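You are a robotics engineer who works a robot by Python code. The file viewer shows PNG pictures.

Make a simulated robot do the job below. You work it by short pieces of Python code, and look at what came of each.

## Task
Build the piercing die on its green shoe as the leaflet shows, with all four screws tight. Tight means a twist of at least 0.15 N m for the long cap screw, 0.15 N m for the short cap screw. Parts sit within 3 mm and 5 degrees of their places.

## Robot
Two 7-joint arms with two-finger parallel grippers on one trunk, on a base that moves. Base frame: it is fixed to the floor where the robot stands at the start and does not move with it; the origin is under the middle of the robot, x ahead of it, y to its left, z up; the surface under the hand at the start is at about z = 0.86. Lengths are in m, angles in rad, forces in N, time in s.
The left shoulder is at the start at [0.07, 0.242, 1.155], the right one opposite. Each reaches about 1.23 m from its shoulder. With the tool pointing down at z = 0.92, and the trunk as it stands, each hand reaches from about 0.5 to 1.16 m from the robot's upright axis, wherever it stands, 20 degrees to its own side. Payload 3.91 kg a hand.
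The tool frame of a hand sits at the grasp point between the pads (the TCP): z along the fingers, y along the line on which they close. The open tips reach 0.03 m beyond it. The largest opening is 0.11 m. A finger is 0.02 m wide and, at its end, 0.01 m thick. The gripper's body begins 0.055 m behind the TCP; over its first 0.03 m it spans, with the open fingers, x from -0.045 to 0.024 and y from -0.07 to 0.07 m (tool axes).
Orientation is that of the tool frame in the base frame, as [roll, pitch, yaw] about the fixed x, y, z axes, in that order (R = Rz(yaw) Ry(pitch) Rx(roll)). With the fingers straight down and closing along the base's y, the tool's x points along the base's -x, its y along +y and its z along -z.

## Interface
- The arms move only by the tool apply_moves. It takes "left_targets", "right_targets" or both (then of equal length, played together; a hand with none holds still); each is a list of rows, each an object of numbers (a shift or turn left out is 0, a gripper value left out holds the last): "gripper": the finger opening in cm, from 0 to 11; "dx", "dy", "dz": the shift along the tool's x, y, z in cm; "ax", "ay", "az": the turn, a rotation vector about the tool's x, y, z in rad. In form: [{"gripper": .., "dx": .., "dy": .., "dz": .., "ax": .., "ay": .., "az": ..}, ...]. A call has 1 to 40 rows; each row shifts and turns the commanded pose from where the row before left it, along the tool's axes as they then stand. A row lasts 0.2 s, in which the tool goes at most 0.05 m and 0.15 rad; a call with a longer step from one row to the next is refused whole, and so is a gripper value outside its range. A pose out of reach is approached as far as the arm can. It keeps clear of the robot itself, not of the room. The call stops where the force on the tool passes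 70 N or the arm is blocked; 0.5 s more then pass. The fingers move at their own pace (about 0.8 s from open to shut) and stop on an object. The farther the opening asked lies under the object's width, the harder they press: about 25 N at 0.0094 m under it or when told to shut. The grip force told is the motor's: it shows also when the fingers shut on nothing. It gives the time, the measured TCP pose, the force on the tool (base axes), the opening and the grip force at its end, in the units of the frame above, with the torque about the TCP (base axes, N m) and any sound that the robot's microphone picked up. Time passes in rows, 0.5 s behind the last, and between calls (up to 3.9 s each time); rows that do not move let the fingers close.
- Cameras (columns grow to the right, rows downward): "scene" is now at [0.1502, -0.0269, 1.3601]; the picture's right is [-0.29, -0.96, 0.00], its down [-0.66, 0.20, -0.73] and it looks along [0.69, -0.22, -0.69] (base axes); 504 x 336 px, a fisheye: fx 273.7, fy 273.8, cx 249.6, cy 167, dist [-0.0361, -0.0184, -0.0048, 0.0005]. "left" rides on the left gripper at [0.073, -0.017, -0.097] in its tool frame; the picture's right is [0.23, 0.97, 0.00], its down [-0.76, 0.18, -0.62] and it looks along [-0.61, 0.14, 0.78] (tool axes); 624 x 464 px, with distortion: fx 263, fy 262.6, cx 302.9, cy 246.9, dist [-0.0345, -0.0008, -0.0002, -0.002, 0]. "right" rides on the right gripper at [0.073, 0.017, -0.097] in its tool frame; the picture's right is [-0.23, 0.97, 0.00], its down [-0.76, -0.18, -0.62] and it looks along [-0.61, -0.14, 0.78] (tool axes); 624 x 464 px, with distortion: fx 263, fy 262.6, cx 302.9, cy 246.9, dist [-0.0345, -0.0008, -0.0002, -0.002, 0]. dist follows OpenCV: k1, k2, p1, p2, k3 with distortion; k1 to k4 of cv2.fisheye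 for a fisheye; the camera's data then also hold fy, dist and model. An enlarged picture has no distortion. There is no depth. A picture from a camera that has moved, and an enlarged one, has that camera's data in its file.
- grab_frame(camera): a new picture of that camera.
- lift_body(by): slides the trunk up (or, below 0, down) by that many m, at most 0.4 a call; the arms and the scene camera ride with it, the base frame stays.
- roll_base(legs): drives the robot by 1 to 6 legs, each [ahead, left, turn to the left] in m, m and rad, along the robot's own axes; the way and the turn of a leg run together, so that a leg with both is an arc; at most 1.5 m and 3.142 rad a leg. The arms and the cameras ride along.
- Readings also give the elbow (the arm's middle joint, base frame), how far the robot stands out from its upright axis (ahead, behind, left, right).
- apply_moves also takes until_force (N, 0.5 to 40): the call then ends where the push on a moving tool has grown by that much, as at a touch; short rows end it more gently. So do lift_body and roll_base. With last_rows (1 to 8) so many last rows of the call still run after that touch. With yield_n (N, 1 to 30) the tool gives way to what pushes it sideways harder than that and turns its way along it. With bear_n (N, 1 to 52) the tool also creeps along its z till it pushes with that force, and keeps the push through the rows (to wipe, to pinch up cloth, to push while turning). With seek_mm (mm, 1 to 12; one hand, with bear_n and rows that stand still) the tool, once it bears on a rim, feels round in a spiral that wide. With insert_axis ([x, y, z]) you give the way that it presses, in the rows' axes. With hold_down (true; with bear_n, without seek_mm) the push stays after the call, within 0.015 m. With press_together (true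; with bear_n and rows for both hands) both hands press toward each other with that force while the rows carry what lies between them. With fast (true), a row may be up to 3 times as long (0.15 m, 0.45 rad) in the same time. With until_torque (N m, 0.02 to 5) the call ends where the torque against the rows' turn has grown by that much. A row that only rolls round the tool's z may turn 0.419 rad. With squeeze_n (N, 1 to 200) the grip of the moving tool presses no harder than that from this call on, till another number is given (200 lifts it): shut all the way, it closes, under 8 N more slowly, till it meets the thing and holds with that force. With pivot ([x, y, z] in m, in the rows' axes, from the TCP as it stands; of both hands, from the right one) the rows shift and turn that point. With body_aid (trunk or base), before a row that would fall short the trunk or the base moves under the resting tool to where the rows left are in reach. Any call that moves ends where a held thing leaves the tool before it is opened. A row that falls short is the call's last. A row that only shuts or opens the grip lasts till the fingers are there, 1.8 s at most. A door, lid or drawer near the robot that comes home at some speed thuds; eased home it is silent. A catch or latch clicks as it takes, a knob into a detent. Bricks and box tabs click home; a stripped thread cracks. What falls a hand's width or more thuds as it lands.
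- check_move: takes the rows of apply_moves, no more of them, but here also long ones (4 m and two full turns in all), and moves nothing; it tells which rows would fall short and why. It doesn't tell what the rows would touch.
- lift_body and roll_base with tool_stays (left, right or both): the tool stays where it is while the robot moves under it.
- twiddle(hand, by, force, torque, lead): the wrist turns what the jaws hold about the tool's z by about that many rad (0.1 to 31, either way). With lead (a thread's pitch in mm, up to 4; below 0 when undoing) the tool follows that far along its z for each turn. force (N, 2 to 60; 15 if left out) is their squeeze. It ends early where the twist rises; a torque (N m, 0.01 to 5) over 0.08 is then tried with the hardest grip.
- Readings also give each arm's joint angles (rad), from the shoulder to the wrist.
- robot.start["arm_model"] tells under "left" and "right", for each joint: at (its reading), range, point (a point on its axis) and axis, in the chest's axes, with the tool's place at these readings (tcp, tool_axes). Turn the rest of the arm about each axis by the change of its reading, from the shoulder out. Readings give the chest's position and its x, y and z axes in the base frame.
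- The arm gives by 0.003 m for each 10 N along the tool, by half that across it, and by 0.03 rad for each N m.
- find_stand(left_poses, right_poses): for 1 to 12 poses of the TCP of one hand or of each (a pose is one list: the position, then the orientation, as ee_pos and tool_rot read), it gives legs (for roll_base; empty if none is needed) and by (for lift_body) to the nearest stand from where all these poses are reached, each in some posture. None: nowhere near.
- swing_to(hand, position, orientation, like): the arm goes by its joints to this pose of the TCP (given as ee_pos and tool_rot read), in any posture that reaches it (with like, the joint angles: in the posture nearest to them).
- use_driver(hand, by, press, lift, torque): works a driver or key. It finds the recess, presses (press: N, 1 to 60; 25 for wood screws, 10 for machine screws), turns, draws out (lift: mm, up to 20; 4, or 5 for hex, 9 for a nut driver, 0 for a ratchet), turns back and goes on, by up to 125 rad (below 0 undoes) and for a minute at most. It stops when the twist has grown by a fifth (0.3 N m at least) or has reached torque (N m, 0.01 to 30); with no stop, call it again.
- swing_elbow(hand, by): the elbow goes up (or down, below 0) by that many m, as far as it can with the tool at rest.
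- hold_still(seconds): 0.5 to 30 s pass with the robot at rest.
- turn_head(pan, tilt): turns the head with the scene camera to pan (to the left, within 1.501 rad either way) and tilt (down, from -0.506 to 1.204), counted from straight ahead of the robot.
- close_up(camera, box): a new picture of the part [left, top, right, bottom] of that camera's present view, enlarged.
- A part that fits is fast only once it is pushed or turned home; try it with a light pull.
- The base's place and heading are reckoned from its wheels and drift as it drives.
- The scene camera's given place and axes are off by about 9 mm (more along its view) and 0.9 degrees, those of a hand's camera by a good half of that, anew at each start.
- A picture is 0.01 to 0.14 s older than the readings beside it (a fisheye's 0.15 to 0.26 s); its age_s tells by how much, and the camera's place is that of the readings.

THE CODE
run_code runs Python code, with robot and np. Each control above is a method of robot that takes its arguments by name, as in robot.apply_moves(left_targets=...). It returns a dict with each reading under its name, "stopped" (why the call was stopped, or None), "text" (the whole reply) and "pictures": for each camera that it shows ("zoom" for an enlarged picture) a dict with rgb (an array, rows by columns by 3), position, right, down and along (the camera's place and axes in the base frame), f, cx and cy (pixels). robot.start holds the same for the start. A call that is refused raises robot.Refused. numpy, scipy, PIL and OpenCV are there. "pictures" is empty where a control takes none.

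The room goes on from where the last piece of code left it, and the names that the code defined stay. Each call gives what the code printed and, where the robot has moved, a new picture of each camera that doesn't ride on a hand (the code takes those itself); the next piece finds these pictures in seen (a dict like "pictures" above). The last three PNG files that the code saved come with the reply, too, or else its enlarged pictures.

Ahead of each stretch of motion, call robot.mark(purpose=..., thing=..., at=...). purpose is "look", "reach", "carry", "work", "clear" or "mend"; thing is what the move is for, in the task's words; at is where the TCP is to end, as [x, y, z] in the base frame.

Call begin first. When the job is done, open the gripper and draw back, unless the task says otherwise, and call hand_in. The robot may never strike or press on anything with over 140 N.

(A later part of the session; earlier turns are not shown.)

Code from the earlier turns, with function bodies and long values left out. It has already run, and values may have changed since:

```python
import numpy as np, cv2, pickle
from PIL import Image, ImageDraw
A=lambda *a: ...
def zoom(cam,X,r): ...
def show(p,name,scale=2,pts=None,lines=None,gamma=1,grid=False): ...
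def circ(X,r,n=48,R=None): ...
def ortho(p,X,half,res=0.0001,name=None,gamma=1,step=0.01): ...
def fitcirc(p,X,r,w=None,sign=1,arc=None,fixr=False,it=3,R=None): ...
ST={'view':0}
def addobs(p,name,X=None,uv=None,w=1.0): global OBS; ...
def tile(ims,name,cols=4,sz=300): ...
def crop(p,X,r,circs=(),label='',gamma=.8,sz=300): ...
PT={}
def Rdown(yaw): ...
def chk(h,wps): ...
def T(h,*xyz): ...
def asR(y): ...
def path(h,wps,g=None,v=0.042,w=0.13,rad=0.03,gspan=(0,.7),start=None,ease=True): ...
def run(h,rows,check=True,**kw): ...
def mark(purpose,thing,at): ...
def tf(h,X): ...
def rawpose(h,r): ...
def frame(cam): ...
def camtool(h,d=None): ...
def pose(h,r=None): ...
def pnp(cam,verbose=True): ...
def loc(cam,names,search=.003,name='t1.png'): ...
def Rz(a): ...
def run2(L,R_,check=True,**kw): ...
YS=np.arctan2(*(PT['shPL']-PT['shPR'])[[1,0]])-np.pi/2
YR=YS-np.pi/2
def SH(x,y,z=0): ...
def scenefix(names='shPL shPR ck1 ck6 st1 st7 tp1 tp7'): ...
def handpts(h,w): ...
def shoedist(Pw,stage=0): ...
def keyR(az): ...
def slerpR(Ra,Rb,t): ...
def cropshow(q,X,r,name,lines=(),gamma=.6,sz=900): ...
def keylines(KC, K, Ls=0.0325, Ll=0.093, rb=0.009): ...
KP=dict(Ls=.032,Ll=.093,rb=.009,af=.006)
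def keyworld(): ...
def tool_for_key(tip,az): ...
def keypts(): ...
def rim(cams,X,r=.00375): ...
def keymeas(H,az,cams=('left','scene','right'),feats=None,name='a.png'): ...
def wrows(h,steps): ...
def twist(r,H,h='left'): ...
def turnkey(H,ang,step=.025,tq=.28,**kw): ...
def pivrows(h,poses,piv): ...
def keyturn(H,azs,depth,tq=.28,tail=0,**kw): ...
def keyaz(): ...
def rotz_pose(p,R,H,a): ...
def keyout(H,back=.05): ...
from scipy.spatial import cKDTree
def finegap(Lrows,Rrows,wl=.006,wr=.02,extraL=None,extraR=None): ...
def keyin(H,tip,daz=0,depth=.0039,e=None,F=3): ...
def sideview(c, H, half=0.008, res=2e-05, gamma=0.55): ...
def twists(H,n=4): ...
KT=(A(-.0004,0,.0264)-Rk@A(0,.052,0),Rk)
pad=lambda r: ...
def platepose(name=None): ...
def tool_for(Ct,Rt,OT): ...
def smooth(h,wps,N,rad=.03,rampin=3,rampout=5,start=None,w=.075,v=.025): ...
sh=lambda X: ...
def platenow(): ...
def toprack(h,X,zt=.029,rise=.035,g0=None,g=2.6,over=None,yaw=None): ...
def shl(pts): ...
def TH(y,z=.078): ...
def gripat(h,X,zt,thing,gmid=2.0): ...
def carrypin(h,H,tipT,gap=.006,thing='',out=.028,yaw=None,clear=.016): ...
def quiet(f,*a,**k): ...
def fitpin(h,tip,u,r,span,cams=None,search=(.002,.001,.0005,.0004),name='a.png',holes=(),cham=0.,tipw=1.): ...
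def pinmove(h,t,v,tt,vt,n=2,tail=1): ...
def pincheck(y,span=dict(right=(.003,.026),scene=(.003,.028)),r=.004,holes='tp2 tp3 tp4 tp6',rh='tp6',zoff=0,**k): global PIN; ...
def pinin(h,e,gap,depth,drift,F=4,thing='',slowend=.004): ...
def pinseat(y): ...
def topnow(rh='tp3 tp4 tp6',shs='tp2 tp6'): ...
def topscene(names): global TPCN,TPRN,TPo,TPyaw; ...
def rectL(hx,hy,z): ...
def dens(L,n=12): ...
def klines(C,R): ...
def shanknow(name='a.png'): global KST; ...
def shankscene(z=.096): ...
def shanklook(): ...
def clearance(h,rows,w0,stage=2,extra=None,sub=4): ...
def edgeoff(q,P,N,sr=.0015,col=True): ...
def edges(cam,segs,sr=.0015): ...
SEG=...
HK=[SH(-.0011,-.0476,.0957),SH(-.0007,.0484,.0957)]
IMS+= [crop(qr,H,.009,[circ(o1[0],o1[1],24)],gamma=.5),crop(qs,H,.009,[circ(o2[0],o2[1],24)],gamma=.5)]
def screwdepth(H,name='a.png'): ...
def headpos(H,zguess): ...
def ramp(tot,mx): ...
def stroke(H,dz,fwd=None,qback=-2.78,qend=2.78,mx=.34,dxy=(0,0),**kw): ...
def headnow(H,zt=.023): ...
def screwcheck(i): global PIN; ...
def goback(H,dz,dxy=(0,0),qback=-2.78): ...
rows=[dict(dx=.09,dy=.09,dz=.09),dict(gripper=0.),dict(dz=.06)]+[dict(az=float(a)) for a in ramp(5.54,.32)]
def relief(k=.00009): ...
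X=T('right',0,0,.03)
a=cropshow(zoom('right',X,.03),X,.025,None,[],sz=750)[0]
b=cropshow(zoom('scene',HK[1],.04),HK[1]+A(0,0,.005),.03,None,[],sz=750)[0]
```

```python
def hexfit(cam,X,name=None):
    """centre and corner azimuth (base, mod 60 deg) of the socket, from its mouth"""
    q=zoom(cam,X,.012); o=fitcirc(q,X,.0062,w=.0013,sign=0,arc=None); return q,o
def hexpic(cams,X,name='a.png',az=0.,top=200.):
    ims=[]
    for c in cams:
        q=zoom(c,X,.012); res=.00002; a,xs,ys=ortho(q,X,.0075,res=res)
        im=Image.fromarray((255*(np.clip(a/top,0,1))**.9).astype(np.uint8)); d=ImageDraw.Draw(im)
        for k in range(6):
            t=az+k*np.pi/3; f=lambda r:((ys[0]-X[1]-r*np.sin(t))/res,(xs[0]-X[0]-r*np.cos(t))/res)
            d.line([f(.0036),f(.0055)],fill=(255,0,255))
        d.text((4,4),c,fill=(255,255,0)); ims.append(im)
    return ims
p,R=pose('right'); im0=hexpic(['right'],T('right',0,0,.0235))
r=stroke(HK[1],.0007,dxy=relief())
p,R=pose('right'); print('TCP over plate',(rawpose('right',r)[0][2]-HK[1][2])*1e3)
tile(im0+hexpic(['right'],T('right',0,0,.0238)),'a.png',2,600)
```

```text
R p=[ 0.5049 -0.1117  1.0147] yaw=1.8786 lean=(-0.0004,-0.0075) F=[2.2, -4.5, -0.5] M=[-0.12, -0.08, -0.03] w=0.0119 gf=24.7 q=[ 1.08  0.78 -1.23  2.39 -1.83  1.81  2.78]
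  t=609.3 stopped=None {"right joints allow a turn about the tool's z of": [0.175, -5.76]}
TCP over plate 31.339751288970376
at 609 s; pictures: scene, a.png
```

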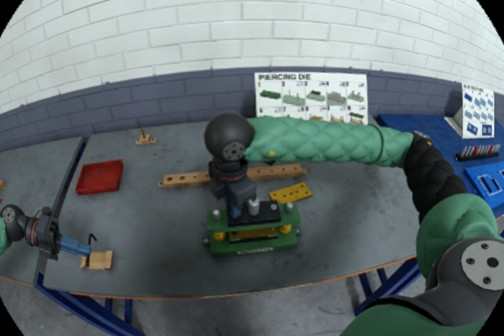

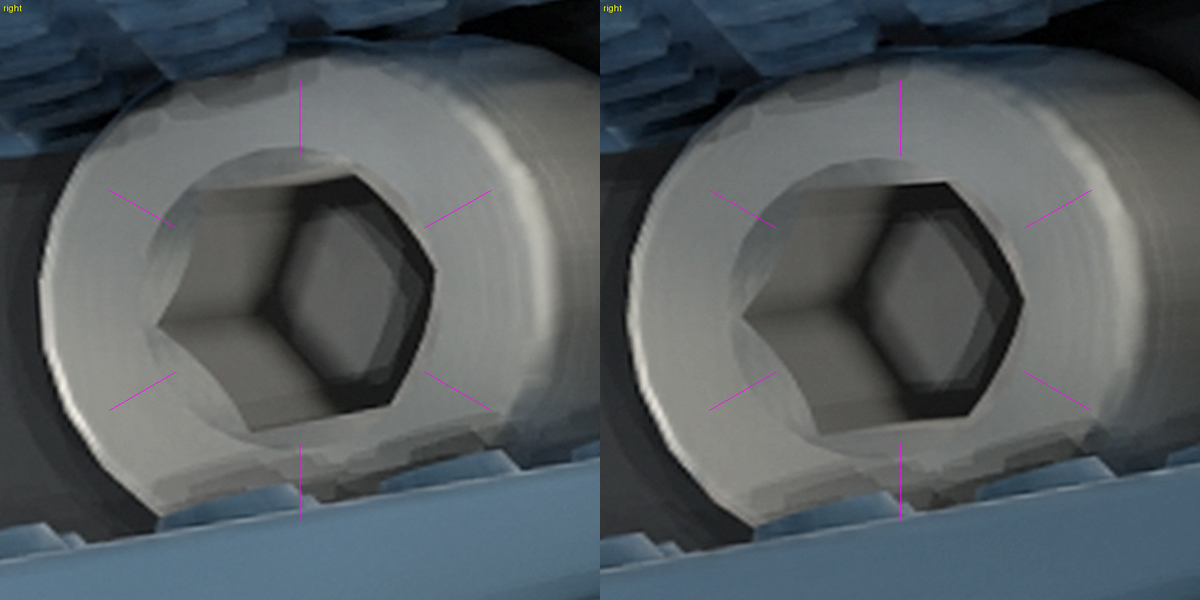

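```python
r=goback(HK[1],.0002,relief(),qback=-.5)
quiet(loc,'right','ck1 ck2 ck3 ck6 ck7 rk3 rk4',name=None); Y,Xc=headnow(HK[1],.0238); IMS.clear()
im0=hexpic(['right'],Xc); print(tf('right',HK[1]+A(0,0,.008))*1e3); tile(im0,'a.png',1,600)
X=T('right',0,0,.03); a=cropshow(zoom('right',X,.03),X,.02,'b.png',[circ(HK[1],.0065),circ(HK[1]+A(0,0,.008),.0065)],sz=750)
```

```text
R p=[ 0.5061 -0.1101  1.0138] yaw=-1.1236 lean=(-0.0042,-0.0042) F=[0.8, 0.4, 1.8] M=[0.05, -0.02, -0.01] w=0.0199 gf=0.4 q=[ 1.28  0.81 -1.46  2.38 -1.78  1.65 -0.46]
  t=612.4 stopped=None {"right joints allow a turn about the tool's z of": [3.491, -2.443]}
pnp right [-0.1   0.21  0.04 -0.59 -0.35  0.38] res mm {'rk3': 0.04, 'rk4': 0.07}
pnp right [-0.1   0.21  0.04 -0.59 -0.34  0.39] res mm {'rk3': 0.04, 'rk4': 0.07}
TCP over plate 30.88 [ -0.98  48.29 126.76]
socket rim d=7.29 e=0.08 height over plate 8.01 miss 0.27 in tool [-1.16  0.19 23.8 ]
[-0.6823  0.5704 22.8796]
at 612 s; pictures: scene, a.png, b.png
```

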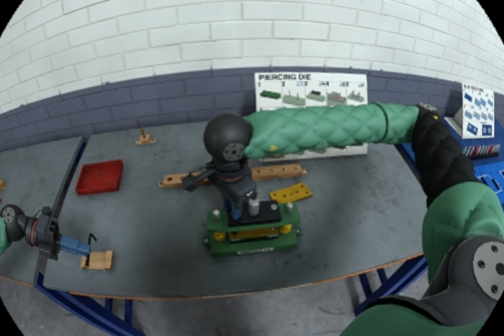

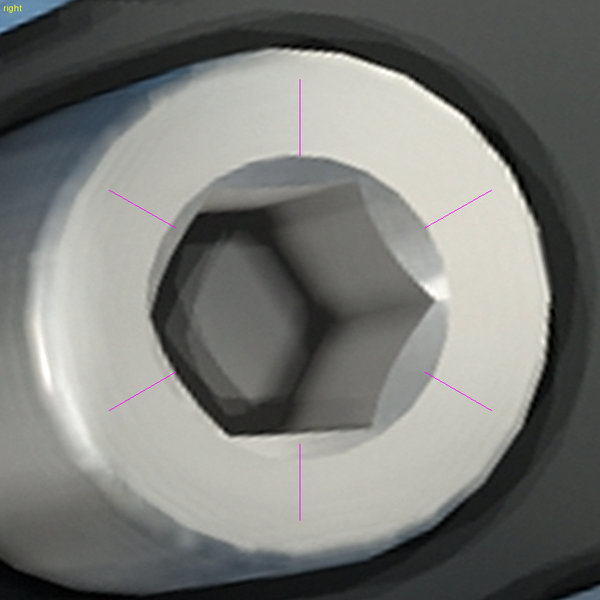

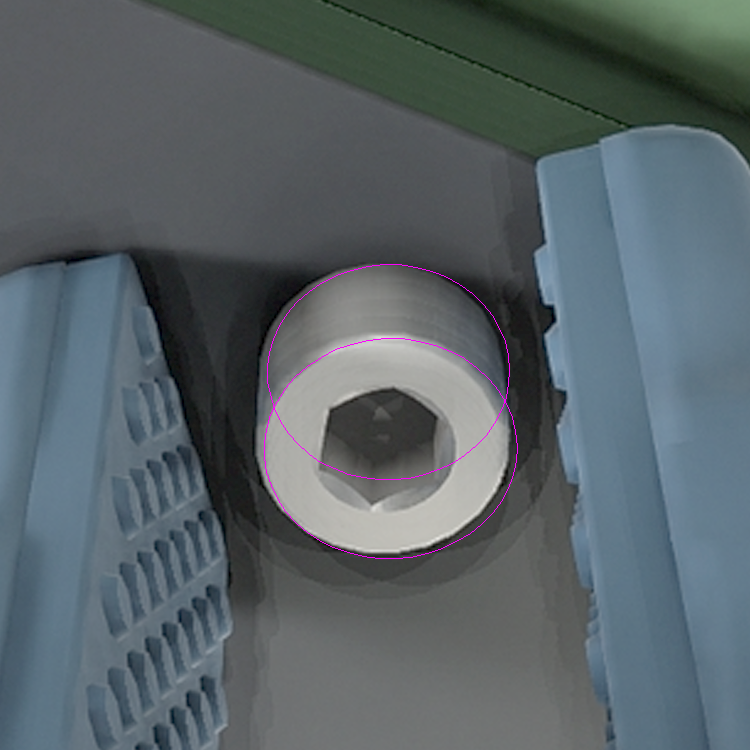

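```python
mark('work','short cap screw',HK[1]+A(0,0,.0316))
r=run('right',[dict(dx=-.06,dy=.02,dz=-.09),dict(gripper=0.)])
p,R=pose('right'); im0=hexpic(['right'],T('right',0,0,.0236))
r=run('right',[dict(az=float(a)) for a in ramp(3.2,.2)],until_torque=.1)
tile(im0+hexpic(['right'],T('right',0,0,.0236)),'a.png',2,600)
```

```text
R p=[ 0.5059 -0.1103  1.0144] yaw=-1.1256 lean=(0.0025,-0.0066) F=[-1.3, -1.7, -0.3] M=[-0.02, 0.03, 0.01] w=0.0119 gf=25.4 q=[ 1.29  0.81 -1.46  2.39 -1.78  1.66 -0.46]
  t=613.4 stopped=None {"right joints allow a turn about the tool's z of": [3.491, -2.443]}
R p=[ 0.5062 -0.1106  1.0145] yaw=-1.6496 lean=(-0.0040,-0.0047) F=[1.4, -0.5, -0.3] M=[0.01, -0.01, -0.06] w=0.0116 gf=25.4 q=[ 1.25  0.81 -1.41  2.38 -1.78  1.68  0.05]
  t=614.8 stopped=stopped in row 4 (right hand): the torque grew by the amount asked; the commanded pose is now the measured one {"right joints allow a turn about the tool's z of": [2.967, -2.967], 'stopped in row 4 (right hand)': 'the torque grew by the amount asked; the commanded pose is now the measured one'}
at 615 s; pictures: scene, a.png
```

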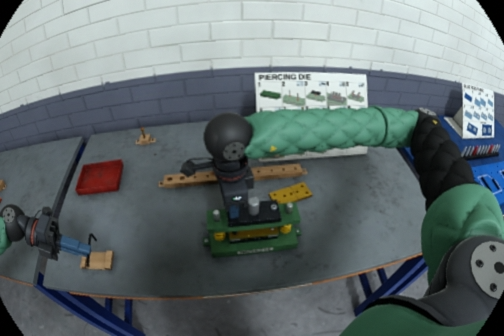

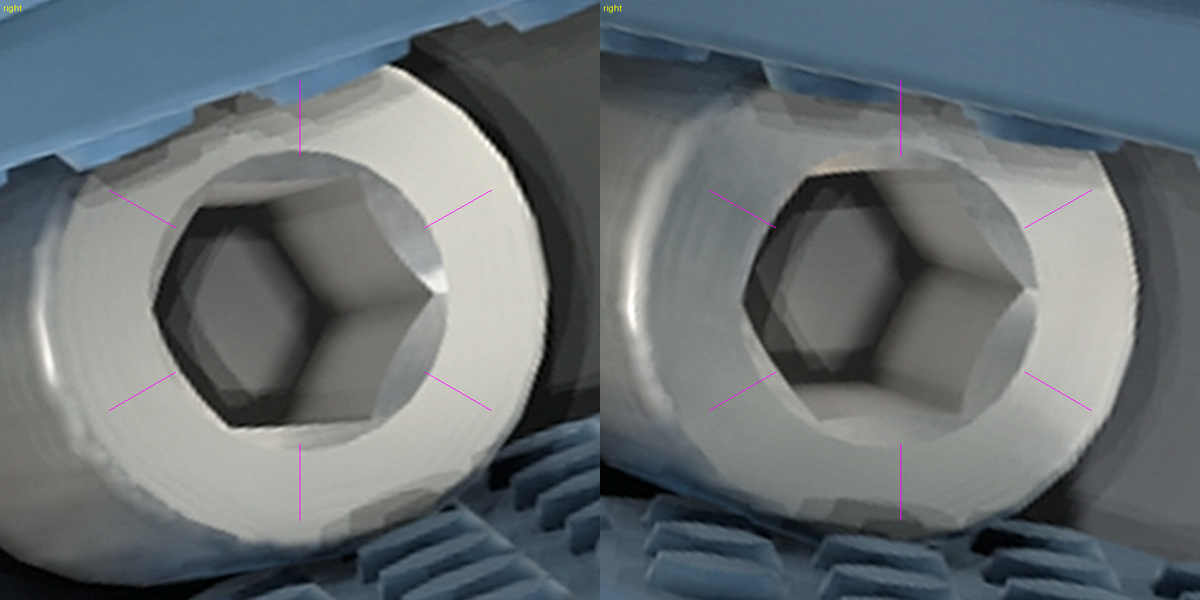

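```python
p,R=pose('right'); HB_az=np.radians(92.5)
tgt=HK[0]+A(0,0,.0335); RY=Rdown(YR)
rows=[dict(gripper=4.4)]+path('right',[(p+Rz(YS)@A(0,-.015,.007),RY),(tgt+Rz(YS)@A(0,.015,.005),RY),(tgt,RY)],rad=.012,v=.03)
rows[-1]['gripper']=2.4
cl=clearance('right',rows,.012); print(cl)
mark('reach','short cap screw',tgt); r=run('right',rows+[dict(dz=0)])
Y,Xc=headnow(HK[0],.0237); IMS.clear()
quiet(scenefix,'rk1 rk2 rk3 rk4 ck1 ck2 ck6 ck7')
X=HK[1]+A(0,0,.008); tile(hexpic(['right'],Xc)+hexpic(['scene'],X,top=255),'a.png',2,600); print(tf('right',Y)*1e3)
```

```text
[(2, 'shp'), (2, 'shp'), (6, 'shp'), (8, 'shank'), (8, 'shank'), (6, 'shp'), (3, 'shp')]
R p=[ 0.4896 -0.2037  1.016 ] yaw=-1.7566 lean=(0.0020,-0.0034) F=[-0.5, -0.5, -0.8] M=[-0.04, -0.01, 0.01] w=0.0240 gf=0.0 q=[ 1.21  1.04 -1.38  2.46 -1.78  1.64  0.01]
  t=616.9 stopped=None {"right joints allow a turn about the tool's z of": [2.967, -2.967]}
pnp right [-0.21 -0.05 -0.09  0.01 -0.23 -0.17] res mm {'ck1': 0.04, 'ck2': 0.07, 'ck3': 0.07, 'ck6': 0.06, 'ck7': 0.06}
TCP over plate 32.86 [  0.57 -47.73 128.64]
socket rim d=7.17 e=0.07 height over plate 9.66 miss 0.73 in tool [-0.54 -0.65 23.7 ]
pnp scene [-0.03 -0.07 -0.    0.13 -0.07  0.  ] res mm {'rk1': 0.06, 'rk2': 0.13, 'rk3': 0.12, 'rk4': 0.09, 'ck1': 0.06, 'ck2': 0.06}
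[-0.2487 -0.5876 23.1974]
at 617 s; pictures: scene, a.png
```

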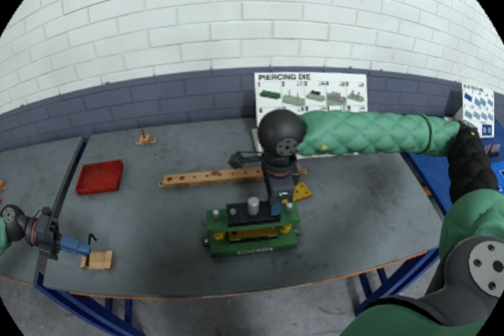

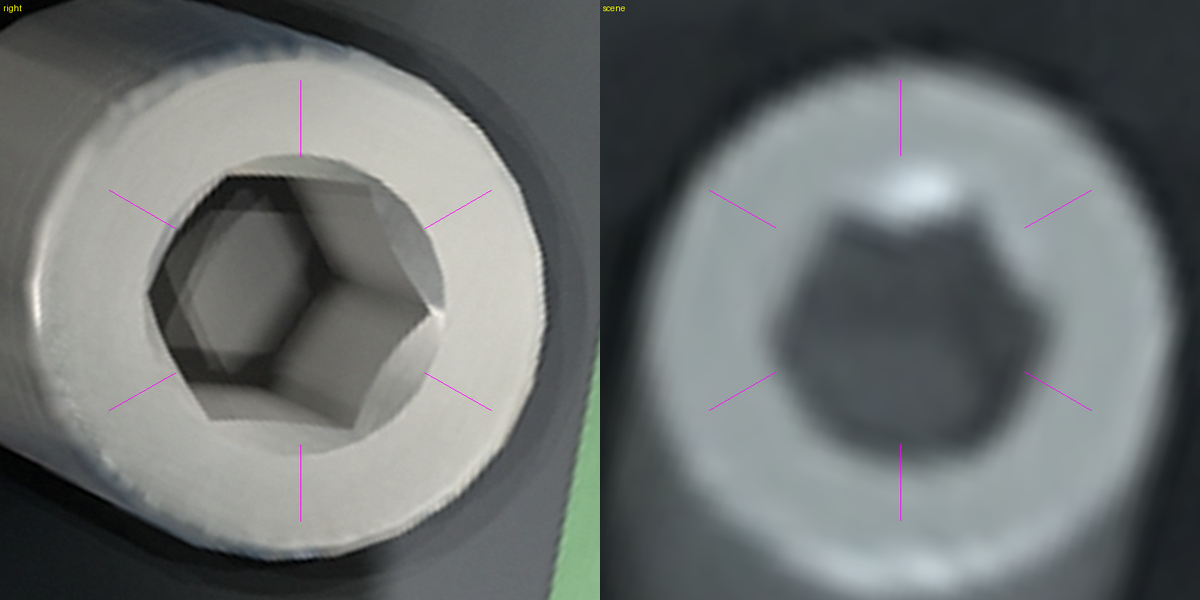

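```python
mark('work','short cap screw',HK[0]+A(0,0,.0325))
r=run('right',[dict(dx=-.025,dy=-.06,dz=.01),dict(gripper=0.)]+[dict(az=float(a)) for a in ramp(2.77,.3)])
im0=hexpic(['right'],T('right',0,0,.0236))
r=goback(HK[0],.0006,relief())
Y,Xc=headnow(HK[0],.0237); IMS.clear(); print(tf('right',Y)*1e3)
tile(im0+hexpic(['right'],Xc),'a.png',2,600)
```

```text
R p=[ 0.4886 -0.2054  1.0167] yaw=1.7576 lean=(-0.0002,0.0030) F=[-1.3, 2.2, 0.1] M=[0.12, -0.04, -0.03] w=0.0116 gf=24.8 q=[ 1.08  1.03 -1.24  2.46 -1.8   1.7   2.76]
  t=620.2 stopped=None {"right joints allow a turn about the tool's z of": [0.175, -5.76]}
R p=[ 0.4891 -0.2036  1.0158] yaw=1.0196 lean=(-0.0036,0.0010) F=[0.3, -0.1, 0.3] M=[-0.01, -0.03, -0.03] w=0.0197 gf=0.1 q=[ 1.33  1.05 -1.51  2.46 -1.77  1.57 -2.75]
  t=624.3 stopped=None {"right joints allow a turn about the tool's z of": [5.76, -0.175]}
pnp right [-0.41 -0.33 -0.2   0.43 -1.59  0.89] res mm {'ck1': 0.03, 'ck2': 0.03, 'ck3': 0.02, 'ck6': 0.01, 'ck7': 0.05, 'rk4': 0.08}
TCP over plate 32.71 [ -0.95 -47.85 128.5 ]
socket rim d=6.28 e=0.08 height over plate 7.58 miss 0.31 in tool [ 0.68 -0.43 23.7 ]
[-0.1182 -0.6107 25.1342]
at 624 s; pictures: scene, a.png
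```

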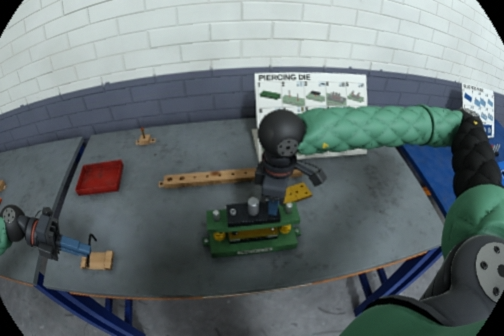

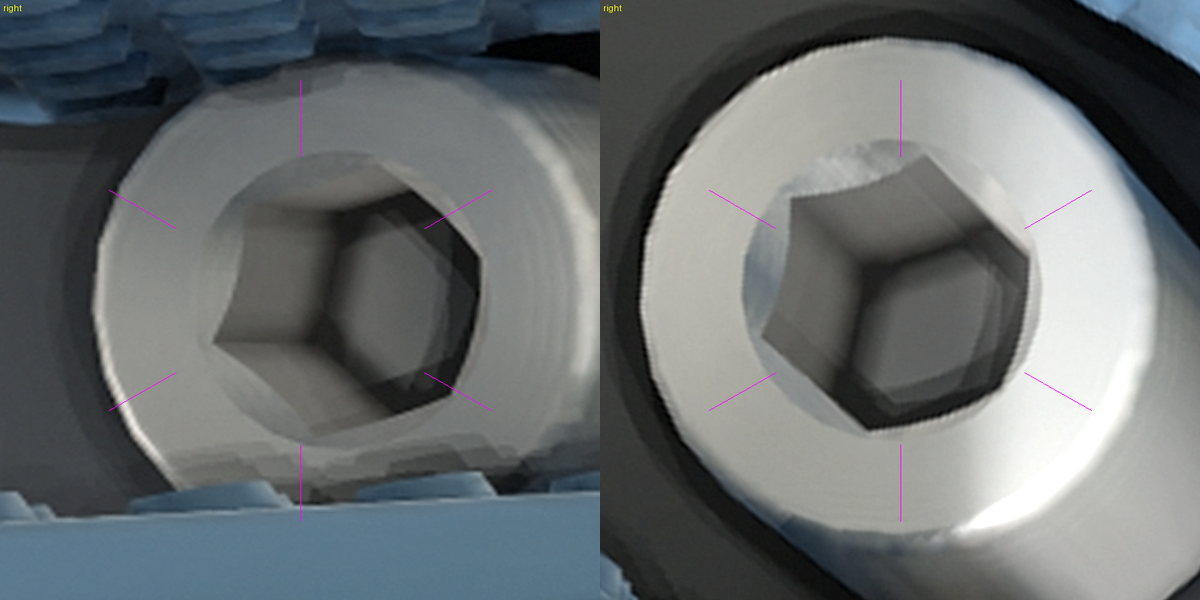

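```python
mark('work','short cap screw',HK[0]+A(0,0,.032))
r=run('right',[dict(dx=.02,dy=-.04,dz=.06),dict(gripper=0.)])
r=run('right',[dict(az=float(a)) for a in ramp(5.5,.22)],until_torque=.1)
tile(hexpic(['right'],T('right',0,0,.0238)),'a.png',1,600)
```

```text
R p=[ 0.4876 -0.2054  1.0142] yaw=1.0186 lean=(-0.0021,-0.0022) F=[1.3, -2.3, -0.1] M=[-0.04, 0.01, -0.01] w=0.0117 gf=25.3 q=[ 1.33  1.05 -1.51  2.46 -1.77  1.57 -2.75]
  t=625.0 stopped=None {"right joints allow a turn about the tool's z of": [5.76, -0.175]}
R p=[ 0.4881 -0.2049  1.014 ] yaw=-2.2416 lean=(-0.0059,-0.0017) F=[-1.5, 1.7, 0.5] M=[0.0, 0.05, -0.04] w=0.0119 gf=24.9 q=[ 1.19  1.04 -1.35  2.46 -1.78  1.65  0.49]
  t=629.7 stopped=stopped in row 16 (right hand): the torque grew by the amount asked; the commanded pose is now the measured one {"right joints allow a turn about the tool's z of": [2.443, -3.491], 'stopped in row 16 (right hand)': 'the torque grew by the amount asked; the commanded pose is now the measured one'}
at 630 s; pictures: scene, a.png
```

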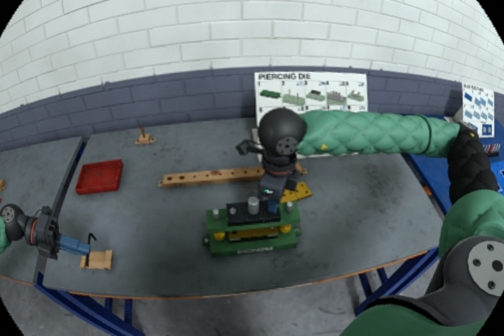

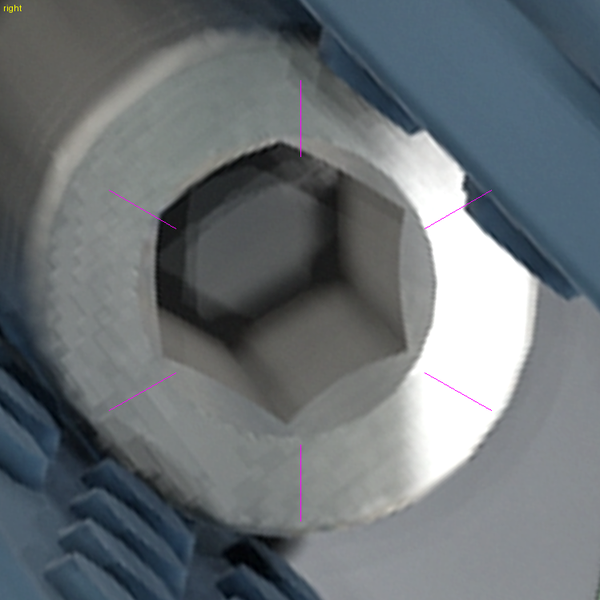

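```python
HA=HK[0]+A(0,0,.008); HB=HK[1]+A(0,0,.008); azA=np.radians(181.4); azB=np.radians(152.5)
print('key now',keyworld()[0],np.degrees(keyaz()),KT[0]*1e3)
Lp=np.vstack(list(handpts('left',.006).values())); kp=keypts(); LW=[]
for nm,H,az0 in (('B',HB,azB),('A',HA,azA)):
    for d in (0,20,40,55):
        q,R=tool_for_key(H-A(0,0,.004),az0-np.radians(d)); Pw=q+Lp@R.T; LW.append(Pw[::5])
        kk=(q+kp@R.T); kk=kk[kk[:,2]>H[2]+.003]
        c=chk('left',[(q,R)])['text'].split('\n')
        print(nm,d,q.round(3),'hand',round(shoedist(Pw,2)[0]*1e3),shoedist(Pw,2)[1],'key',round(shoedist(kk,2)[0]*1e3),shoedist(kk,2)[1],[l for l in c if 'reach' in l or 'short' in l][:2])
LW=np.vstack(LW); tree=cKDTree(LW)
Rp=np.vstack(list(handpts('right',.02).values()))[::4]; m,M=camtool('right')
def inbox(P,x0,x1,y0,y1,z0,z1): return (P[:,0]>x0)&(P[:,0]<x1)&(P[:,1]>y0)&(P[:,1]<y1)&(P[:,2]>z0)&(P[:,2]<z1)
def vis(q,R,X,mg=.012):
    for o in (A(0,0,0),A(mg,0,0),A(-mg,0,0),A(0,mg,0),A(0,-mg,0),A(0,0,.035)):
        t=R.T@(X+o-q); y=M.T@(t-m)
        if y[2]<=0 or abs(y[0]/y[2])>1.0 or abs(y[1]/y[2])>.8: return False
        P=m+(t-m)*np.linspace(0,1,120)[:,None]
        if inbox(P,-.026,.026,-.06,.06,-.11,-.054).any() or inbox(P,-.013,.013,-.03,.03,-.055,.031).any(): return False
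    return True
best=[]
for yaw in np.arange(-3.6,-2.2,.15):
    R=Rdown(yaw)
    for x in np.arange(.54,.68,.015):
        for y in np.arange(-.36,-.2,.015):
            for z in (1.04,1.06,1.08,1.1):
                q=A(x,y,z)
                if vis(q,R,HA) and vis(q,R,HB):
                    cam=q+R@m; best.append((np.linalg.norm(cam-HA)+np.linalg.norm(cam-HB),yaw,q))
best.sort(key=lambda b:b[0]); n=0
for s,yaw,q in best:
    R=Rdown(yaw); g=tree.query(q+Rp@R.T)[0].min(); d=shoedist(q+Rp@R.T,2)[0]
    if g>.08 and d>.04:
        print(round(s,3),round(yaw,2),q,round(g,3),round(d,3),sh(q+R@m).round()); n+=1
        if n>6: break
```

```text
key now [0.5153 0.2376 1.0144] -179.94429809940135 [50.8574 -0.0566 17.371 ]
B 0 [ 0.476 -0.069  1.032] hand 26 shp key 12 shp ['every row is in reach']
B 20 [ 0.492 -0.061  1.032] hand 20 postL key 12 shp ['every row is in reach']
B 40 [ 0.51  -0.059  1.032] hand 19 postL key 12 shp ['every row is in reach']
B 55 [ 0.524 -0.061  1.032] hand 14 postL key 12 shp ['every row is in reach']
A 0 [ 0.441 -0.183  1.032] hand 23 shp key 12 shp ['every row is in reach']
A 20 [ 0.451 -0.168  1.032] hand 12 shank key 12 shp ['every row is in reach']
A 40 [ 0.466 -0.157  1.032] hand -2 shank key 12 shp ['every row is in reach']
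A 55 [ 0.479 -0.153  1.032] hand -9 shank key 12 shp ['every row is in reach']
0.555 -2.85 [ 0.54 -0.3   1.1 ] 0.086 0.097 [ 137. -112.  313.]
0.565 -3.15 [ 0.54  -0.315  1.08 ] 0.089 0.089 [ 142. -148.  293.]
0.566 -3.0 [ 0.54 -0.3   1.1 ] 0.085 0.097 [ 139. -123.  313.]
0.567 -3.0 [ 0.555 -0.315  1.08 ] 0.084 0.097 [ 157. -135.  293.]
0.576 -3.15 [ 0.54 -0.3   1.1 ] 0.084 0.097 [ 140. -134.  313.]
0.578 -3.15 [ 0.555 -0.315  1.08 ] 0.083 0.097 [ 157. -146.  293.]
0.582 -3.0 [ 0.54  -0.315  1.1  ] 0.097 0.103 [ 142. -138.  313.]
at 630 s; pictures: scene
```

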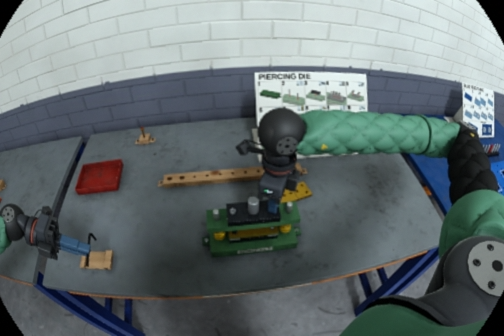

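```python
for az in (245,241.4,230,220,210,200,190,181.4):
    q,R=tool_for_key(HA-A(0,0,.004),np.radians(az)); Pw=q+Lp@R.T
    q2,R2=tool_for_key(HB+A(0,0,.03),np.radians(150))
    c=chk('left',[(q2,R2),(q+A(0,0,.04),R),(q,R)])['text']
    print(az,q.round(3),'hand',round(shoedist(Pw,2)[0]*1e3),shoedist(Pw,2)[1],c.replace('\n',' | ')[:400])
```

```text
245 [ 0.447 -0.237  1.032] hand 14 postR every row is in reach
241.4 [ 0.445 -0.235  1.032] hand 15 postR every row is in reach
230 [ 0.44  -0.226  1.032] hand 20 postR every row is in reach
220 [ 0.437 -0.217  1.032] hand 26 postR every row is in reach
210 [ 0.436 -0.208  1.032] hand 27 shp every row is in reach
200 [ 0.436 -0.199  1.032] hand 26 shp every row is in reach
190 [ 0.438 -0.19   1.032] hand 26 shp every row is in reach
181.4 [ 0.441 -0.183  1.032] hand 23 shp every row is in reach
at 630 s; pictures: scene
```

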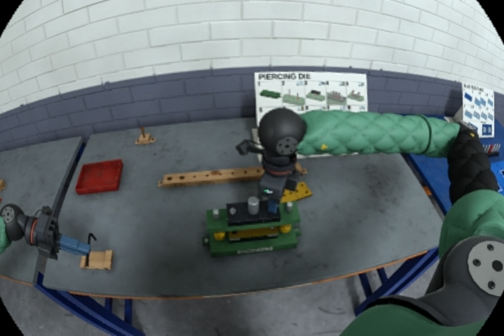

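```python
azA=np.radians(241.4)
quiet(scenefix,'rk1 rk2 rk3 rk4 ck1 ck2 ck6 ck7')
q=zoom('scene',HB,.015); o=fitcirc(q,HB,.0064,w=.0012,sign=-1,arc=(-100,100)); print('HB scene',sh(o[0]).round(2),o[1]*2e3,o[2],sh(HB))
p,R=pose('right'); RP=A(.555,-.315,1.088); RYp=Rdown(-2.9); print(vis(RP,RYp,HA),vis(RP,RYp,HB))
Rr=[dict(gripper=2.0)]+path('right',[(p+A(0,0,.035),slerpR(R,RYp,.12)),(RP,RYp)],rad=.015)
hov,Rh=tool_for_key(HB+A(0,0,.0045),azB); pl,Rl=pose('left')
Lr=path('left',[(hov+A(-.005,.13,.035),slerpR(Rl,Rh,.7)),(hov+A(0,.012,.024),Rh),(hov,Rh)],rad=[.04,.012])
n=max(len(Lr),len(Rr))+2; Lr+= [dict(dz=0)]*(n-len(Lr)); Rr+=[dict(dz=0)]*(n-len(Rr))
print(clearance('left',Lr,.006,extra=keypts())); print(clearance('right',Rr,.012)); print(finegap(Lr,Rr,extraL=keypts()).round(3))
print(robot.check_move(left_targets=Lr,right_targets=Rr)['text'])
```

```text
pnp scene [ 0.02 -0.02 -0.01  0.03  0.03  0.  ] res mm {'rk1': 0.07, 'rk2': 0.14, 'rk3': 0.05, 'rk4': 0.11, 'ck1': 0.05, 'ck2': 0.07}
HB scene [ -0.68  47.59 103.88] 13.015472332060996 0.055110116839146794 [ -0.1714  47.9791 103.8767]
True False
[(124, 'table'), (131, 'table'), (141, 'table'), (139, 'top'), (106, 'top'), (73, 'postL'), (39, 'postL'), (29, 'postL'), (23, 'shp'), (12, 'shp'), (12, 'shp'), (12, 'shp')]
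[(2, 'shp'), (7, 'shp'), (21, 'shank'), (36, 'shank'), (44, 'postR'), (58, 'postR'), (78, 'postR'), (92, 'postR'), (98, 'postR'), (98, 'postR'), (98, 'postR'), (98, 'postR')]
[0.368 0.347 0.314 0.299 0.281 0.262 0.248 0.231 0.204 0.193 0.192 0.192 0.192]
every row is in reach
at 630 s; pictures: scene, 5483_zoom.png, 5485_zoom.png, 5487_zoom.png
```

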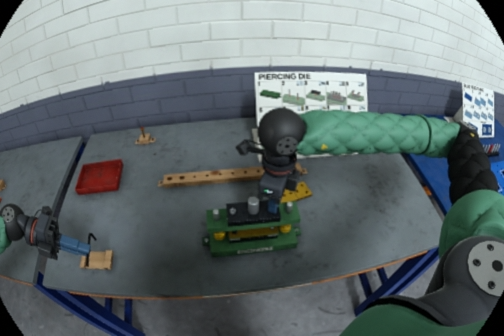

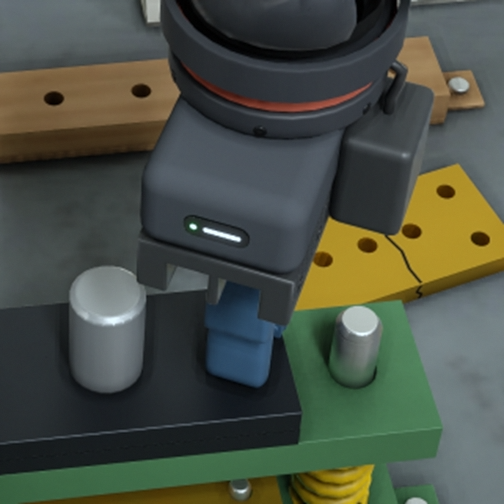

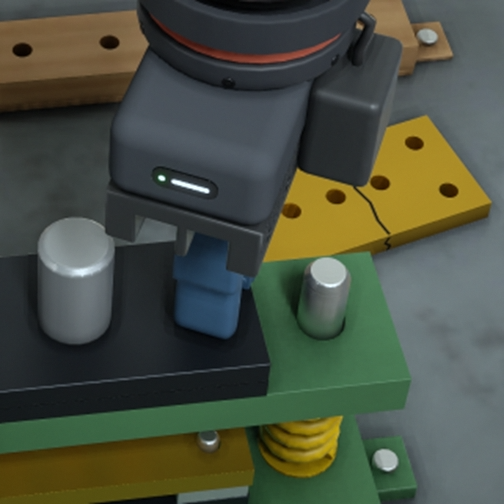

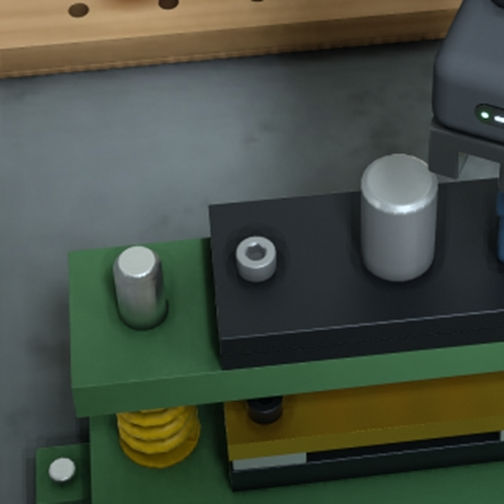

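```python
HB=o[0].copy()
RP=A(.555,-.315,1.08); RYp=Rdown(-3.05); print(vis(RP,RYp,HA),vis(RP,RYp,HB))
qa,Ra=tool_for_key(HA,azA); print('gap at A',cKDTree(qa+np.vstack([Lp,kp])@Ra.T).query(RP+Rp@RYp.T)[0].min())
Rr=[dict(gripper=2.0)]+path('right',[(p+A(0,0,.035),slerpR(R,RYp,.12)),(RP,RYp)],rad=.015)
hov,Rh=tool_for_key(HB+A(0,0,.0045),azB)
Lr=path('left',[(hov+A(-.005,.13,.035),slerpR(Rl,Rh,.7)),(hov+A(0,.012,.024),Rh),(hov,Rh)],rad=[.04,.012])+[dict(dz=0)]*2
mark('carry','hex key',hov); r=run2(Lr,Rr)
ims=[show(frame(c),None,1.2,gamma=.7) for c in ('left','right')]
Tt=Image.new('RGB',(ims[0].width*2,ims[0].height)); Tt.paste(ims[0],(0,0)); Tt.paste(ims[1],(ims[0].width,0)); Tt.save('b.png')
FE=dict(right='ck1 ck2 ck3 ck4 ck5 ck6 ck7 rk3 rk4 rk5 rk6',scene='rk1 rk2 rk3 rk4 ck1 ck2 ck6 ck7',left='rk1 rk2 rk3 rk4 ck1 ck2')
C1,K1,tip=keymeas(HB,azB,feats=FE)
```

```text
True True
gap at A 0.08640480736176301
L p=[ 0.4742 -0.069   1.0405] yaw=2.4966 lean=(-0.5666,-0.6813) F=[-0.3, 0.4, -0.3] M=[0.0, 0.01, -0.04] w=0.0054 gf=24.9 q=[ 1.21  0.68 -1.5   2.16 -0.97  0.92  0.54]
R p=[ 0.5558 -0.3143  1.0816] yaw=-3.0476 lean=(0.0064,0.0062) F=[0.1, 1.2, -0.2] M=[-0.01, 0.01, -0.03] w=0.0197 gf=0.1 q=[ 1.24  1.22 -1.23  2.33 -1.65  1.66  1.  ]
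  t=633.0 stopped=None {'left_mean force': [0.08, -0.06, -0.02], 'right_mean force': [-0.32, 0.06, -0.06], "left joints allow a turn about the tool's z of": [3.665, -3.84], "right joints allow a turn about the tool's z of": [1.92, -3.84]}
pnp scene [ 0.07 -0.06 -0.    0.11  0.14 -0.01] res mm {'rk3': 0.1, 'rk4': 0.12, 'ck1': 0.03, 'ck2': 0.1, 'ck6': 0.07, 'ck7': 0.06}
pnp right [ 0.04  0.18  0.45 -1.13  0.43 -0.32] res mm {'ck1': 0.04, 'ck2': 0.02, 'ck3': 0.04, 'ck4': 0.05, 'ck5': 0.04, 'ck6': 0.08, 'ck7': 0.06}
key fit d [  0.06  -0.23  -2.    53.22 -50.05   5.73] sd [0.03 0.03 0.03 2.45 1.99 1.58] n [45, 22, 27] med [0.99, 2.96, 1.32]
leg dir [ 0.0162  0.0486 -0.9987] lever az 149.53 (want 152.50) tip-head [-1.06 -0.62  3.85] grip [-0.08 -0.13 26.23]
at 633 s; pictures: scene, b.png, a.png
```

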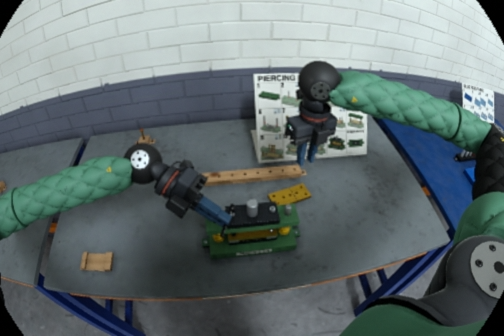

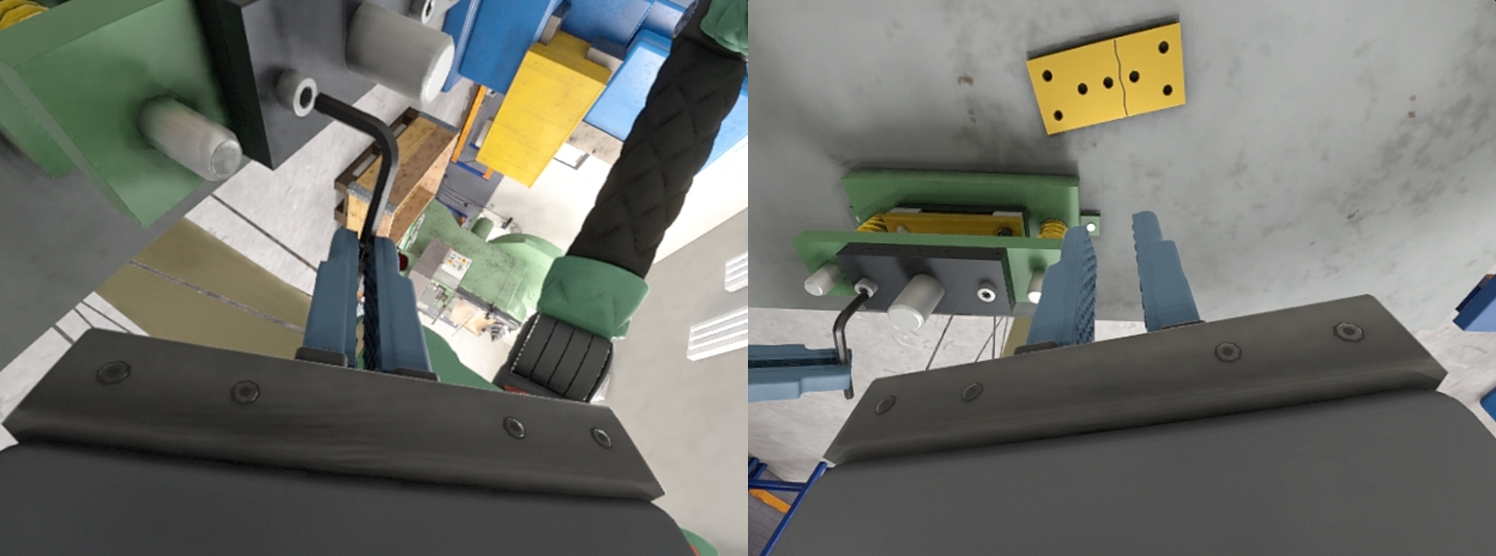

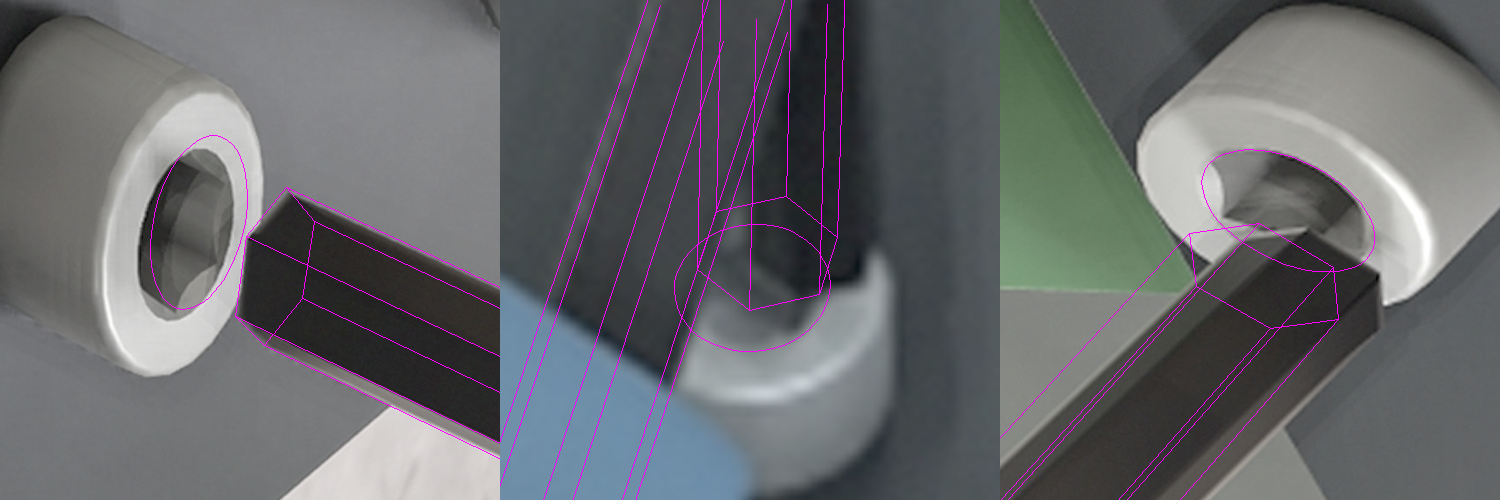

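```python
K_=keyR(azB); C_=HB+A(0,0,.0045)-K_@A(KP['Ls'],0,0); KT=(Rh.T@(C_-hov),Rh.T@K_); KT_OK=(KT[0].copy(),KT[1].copy()); print(KT[0]*1e3)
def headfit(c,H,arc=None,r=.0062,w=.0012):
    q=zoom(c,H,.015); o=fitcirc(q,H,r,w=w,sign=-1,arc=arc); IMS.append(crop(q,o[0],.010,[circ(o[0],o[1],36)],'%s d=%.2f e=%.2f'%(c,o[1]*2e3,o[2]),gamma=.7,sz=500)); print(c,sh(o[0]).round(2),'d %.2f e %.2f'%(o[1]*2e3,o[2])); return q,o
def sockfit(c,H,arc=None,w=.001):
    q=zoom(c,H,.015); o=fitcirc(q,H,.00363,w=w,sign=1,arc=arc); IMS.append(crop(q,o[0],.010,[circ(o[0],o[1],36)],'%s d=%.2f e=%.2f'%(c,o[1]*2e3,o[2]),gamma=.7,sz=500)); print(c,'sock',sh(o[0]).round(2),'d %.2f e %.2f'%(o[1]*2e3,o[2])); return q,o
IMS.clear()
for c in ('scene','right'): headfit(c,HA)
sockfit('right',HA); sockfit('right',HB); sockfit('left',HB,w=.0016); headfit('left',HB,w=.0016)
tile(IMS,'a.png',3,500); IMS.clear()
```

```text
[50.8574 -0.0566 17.371 ]
scene [ -0.62 -48.27 103.78] d 13.07 e 0.05
right [ -0.32 -48.51 103.78] d 12.66 e 0.05
right sock [ -0.49 -48.47 103.78] d 7.47 e 0.04
right sock [ -0.2   47.34 103.88] d 6.63 e 0.10
left sock [ -0.77  48.67 103.88] d 7.42 e 0.02
left [ -0.81  48.79 103.88] d 12.16 e 0.05
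at 633 s; pictures: a.png
```

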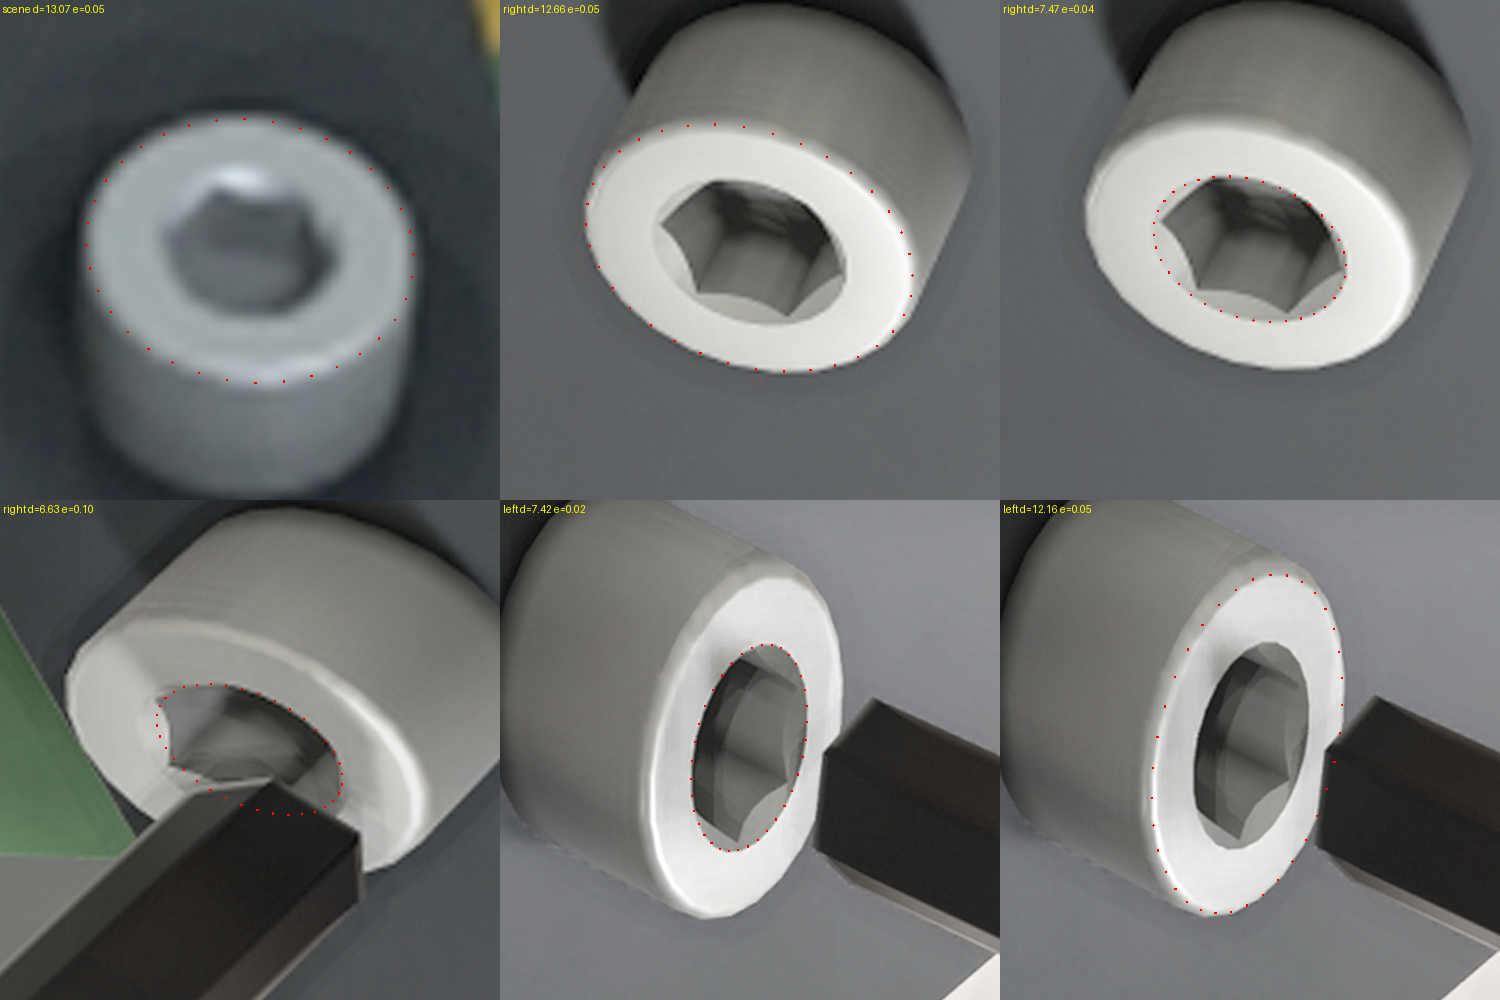

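```python
HA=SH(-.00055,-.04838,.10385); HB=SH(-.0006,.04762,.10385); PT['hdA']=HA.copy(); PT['hdB']=HB.copy()
def tie(c,name,arc=None,w=.0012):
    q,o=sockfit(c,PT[name],arc=arc,w=w); IMS.clear(); addobs(q,name,o[0],w=3.); pnp(c)
tie('left','hdB',w=.0016)
def keyover(H,cams=('left','scene','right'),CK=None,name='a.png',r=.012):
    C1,K1=CK or keyworld(); tip=C1+K1[:,0]*KP['Ls']
    print('leg dir',K1[:,0].round(4),'lever az %.2f'%(np.degrees(np.arctan2(K1[1,1],K1[0,1]))%360),'tip-head',((tip-H)*1000).round(2))
    tile([cropshow(zoom(c,H+A(0,0,.003),.02),H+A(0,0,.003),r,None,keylines(C1,K1,KP['Ls'],KP['Ll'],KP['rb'])+[circ(H,.00372)],sz=500)[0] for c in cams],name,3,500); return tip
tip=keyover(HB)
tile([sideview(c,HB) for c in ('left','scene','right')],'b.png',3,520)
```

```text
left sock [ -0.79  48.64 103.85] d 7.42 e 0.02
pnp left [ 0.56 -0.47 -0.2   0.57  0.52  0.44] res mm {'hdB': 0.0}
leg dir [-0.003   0.0015 -1.    ] lever az 152.61 tip-head [-0.7  -0.99  4.2 ]
at 633 s; pictures: a.png, b.png
```

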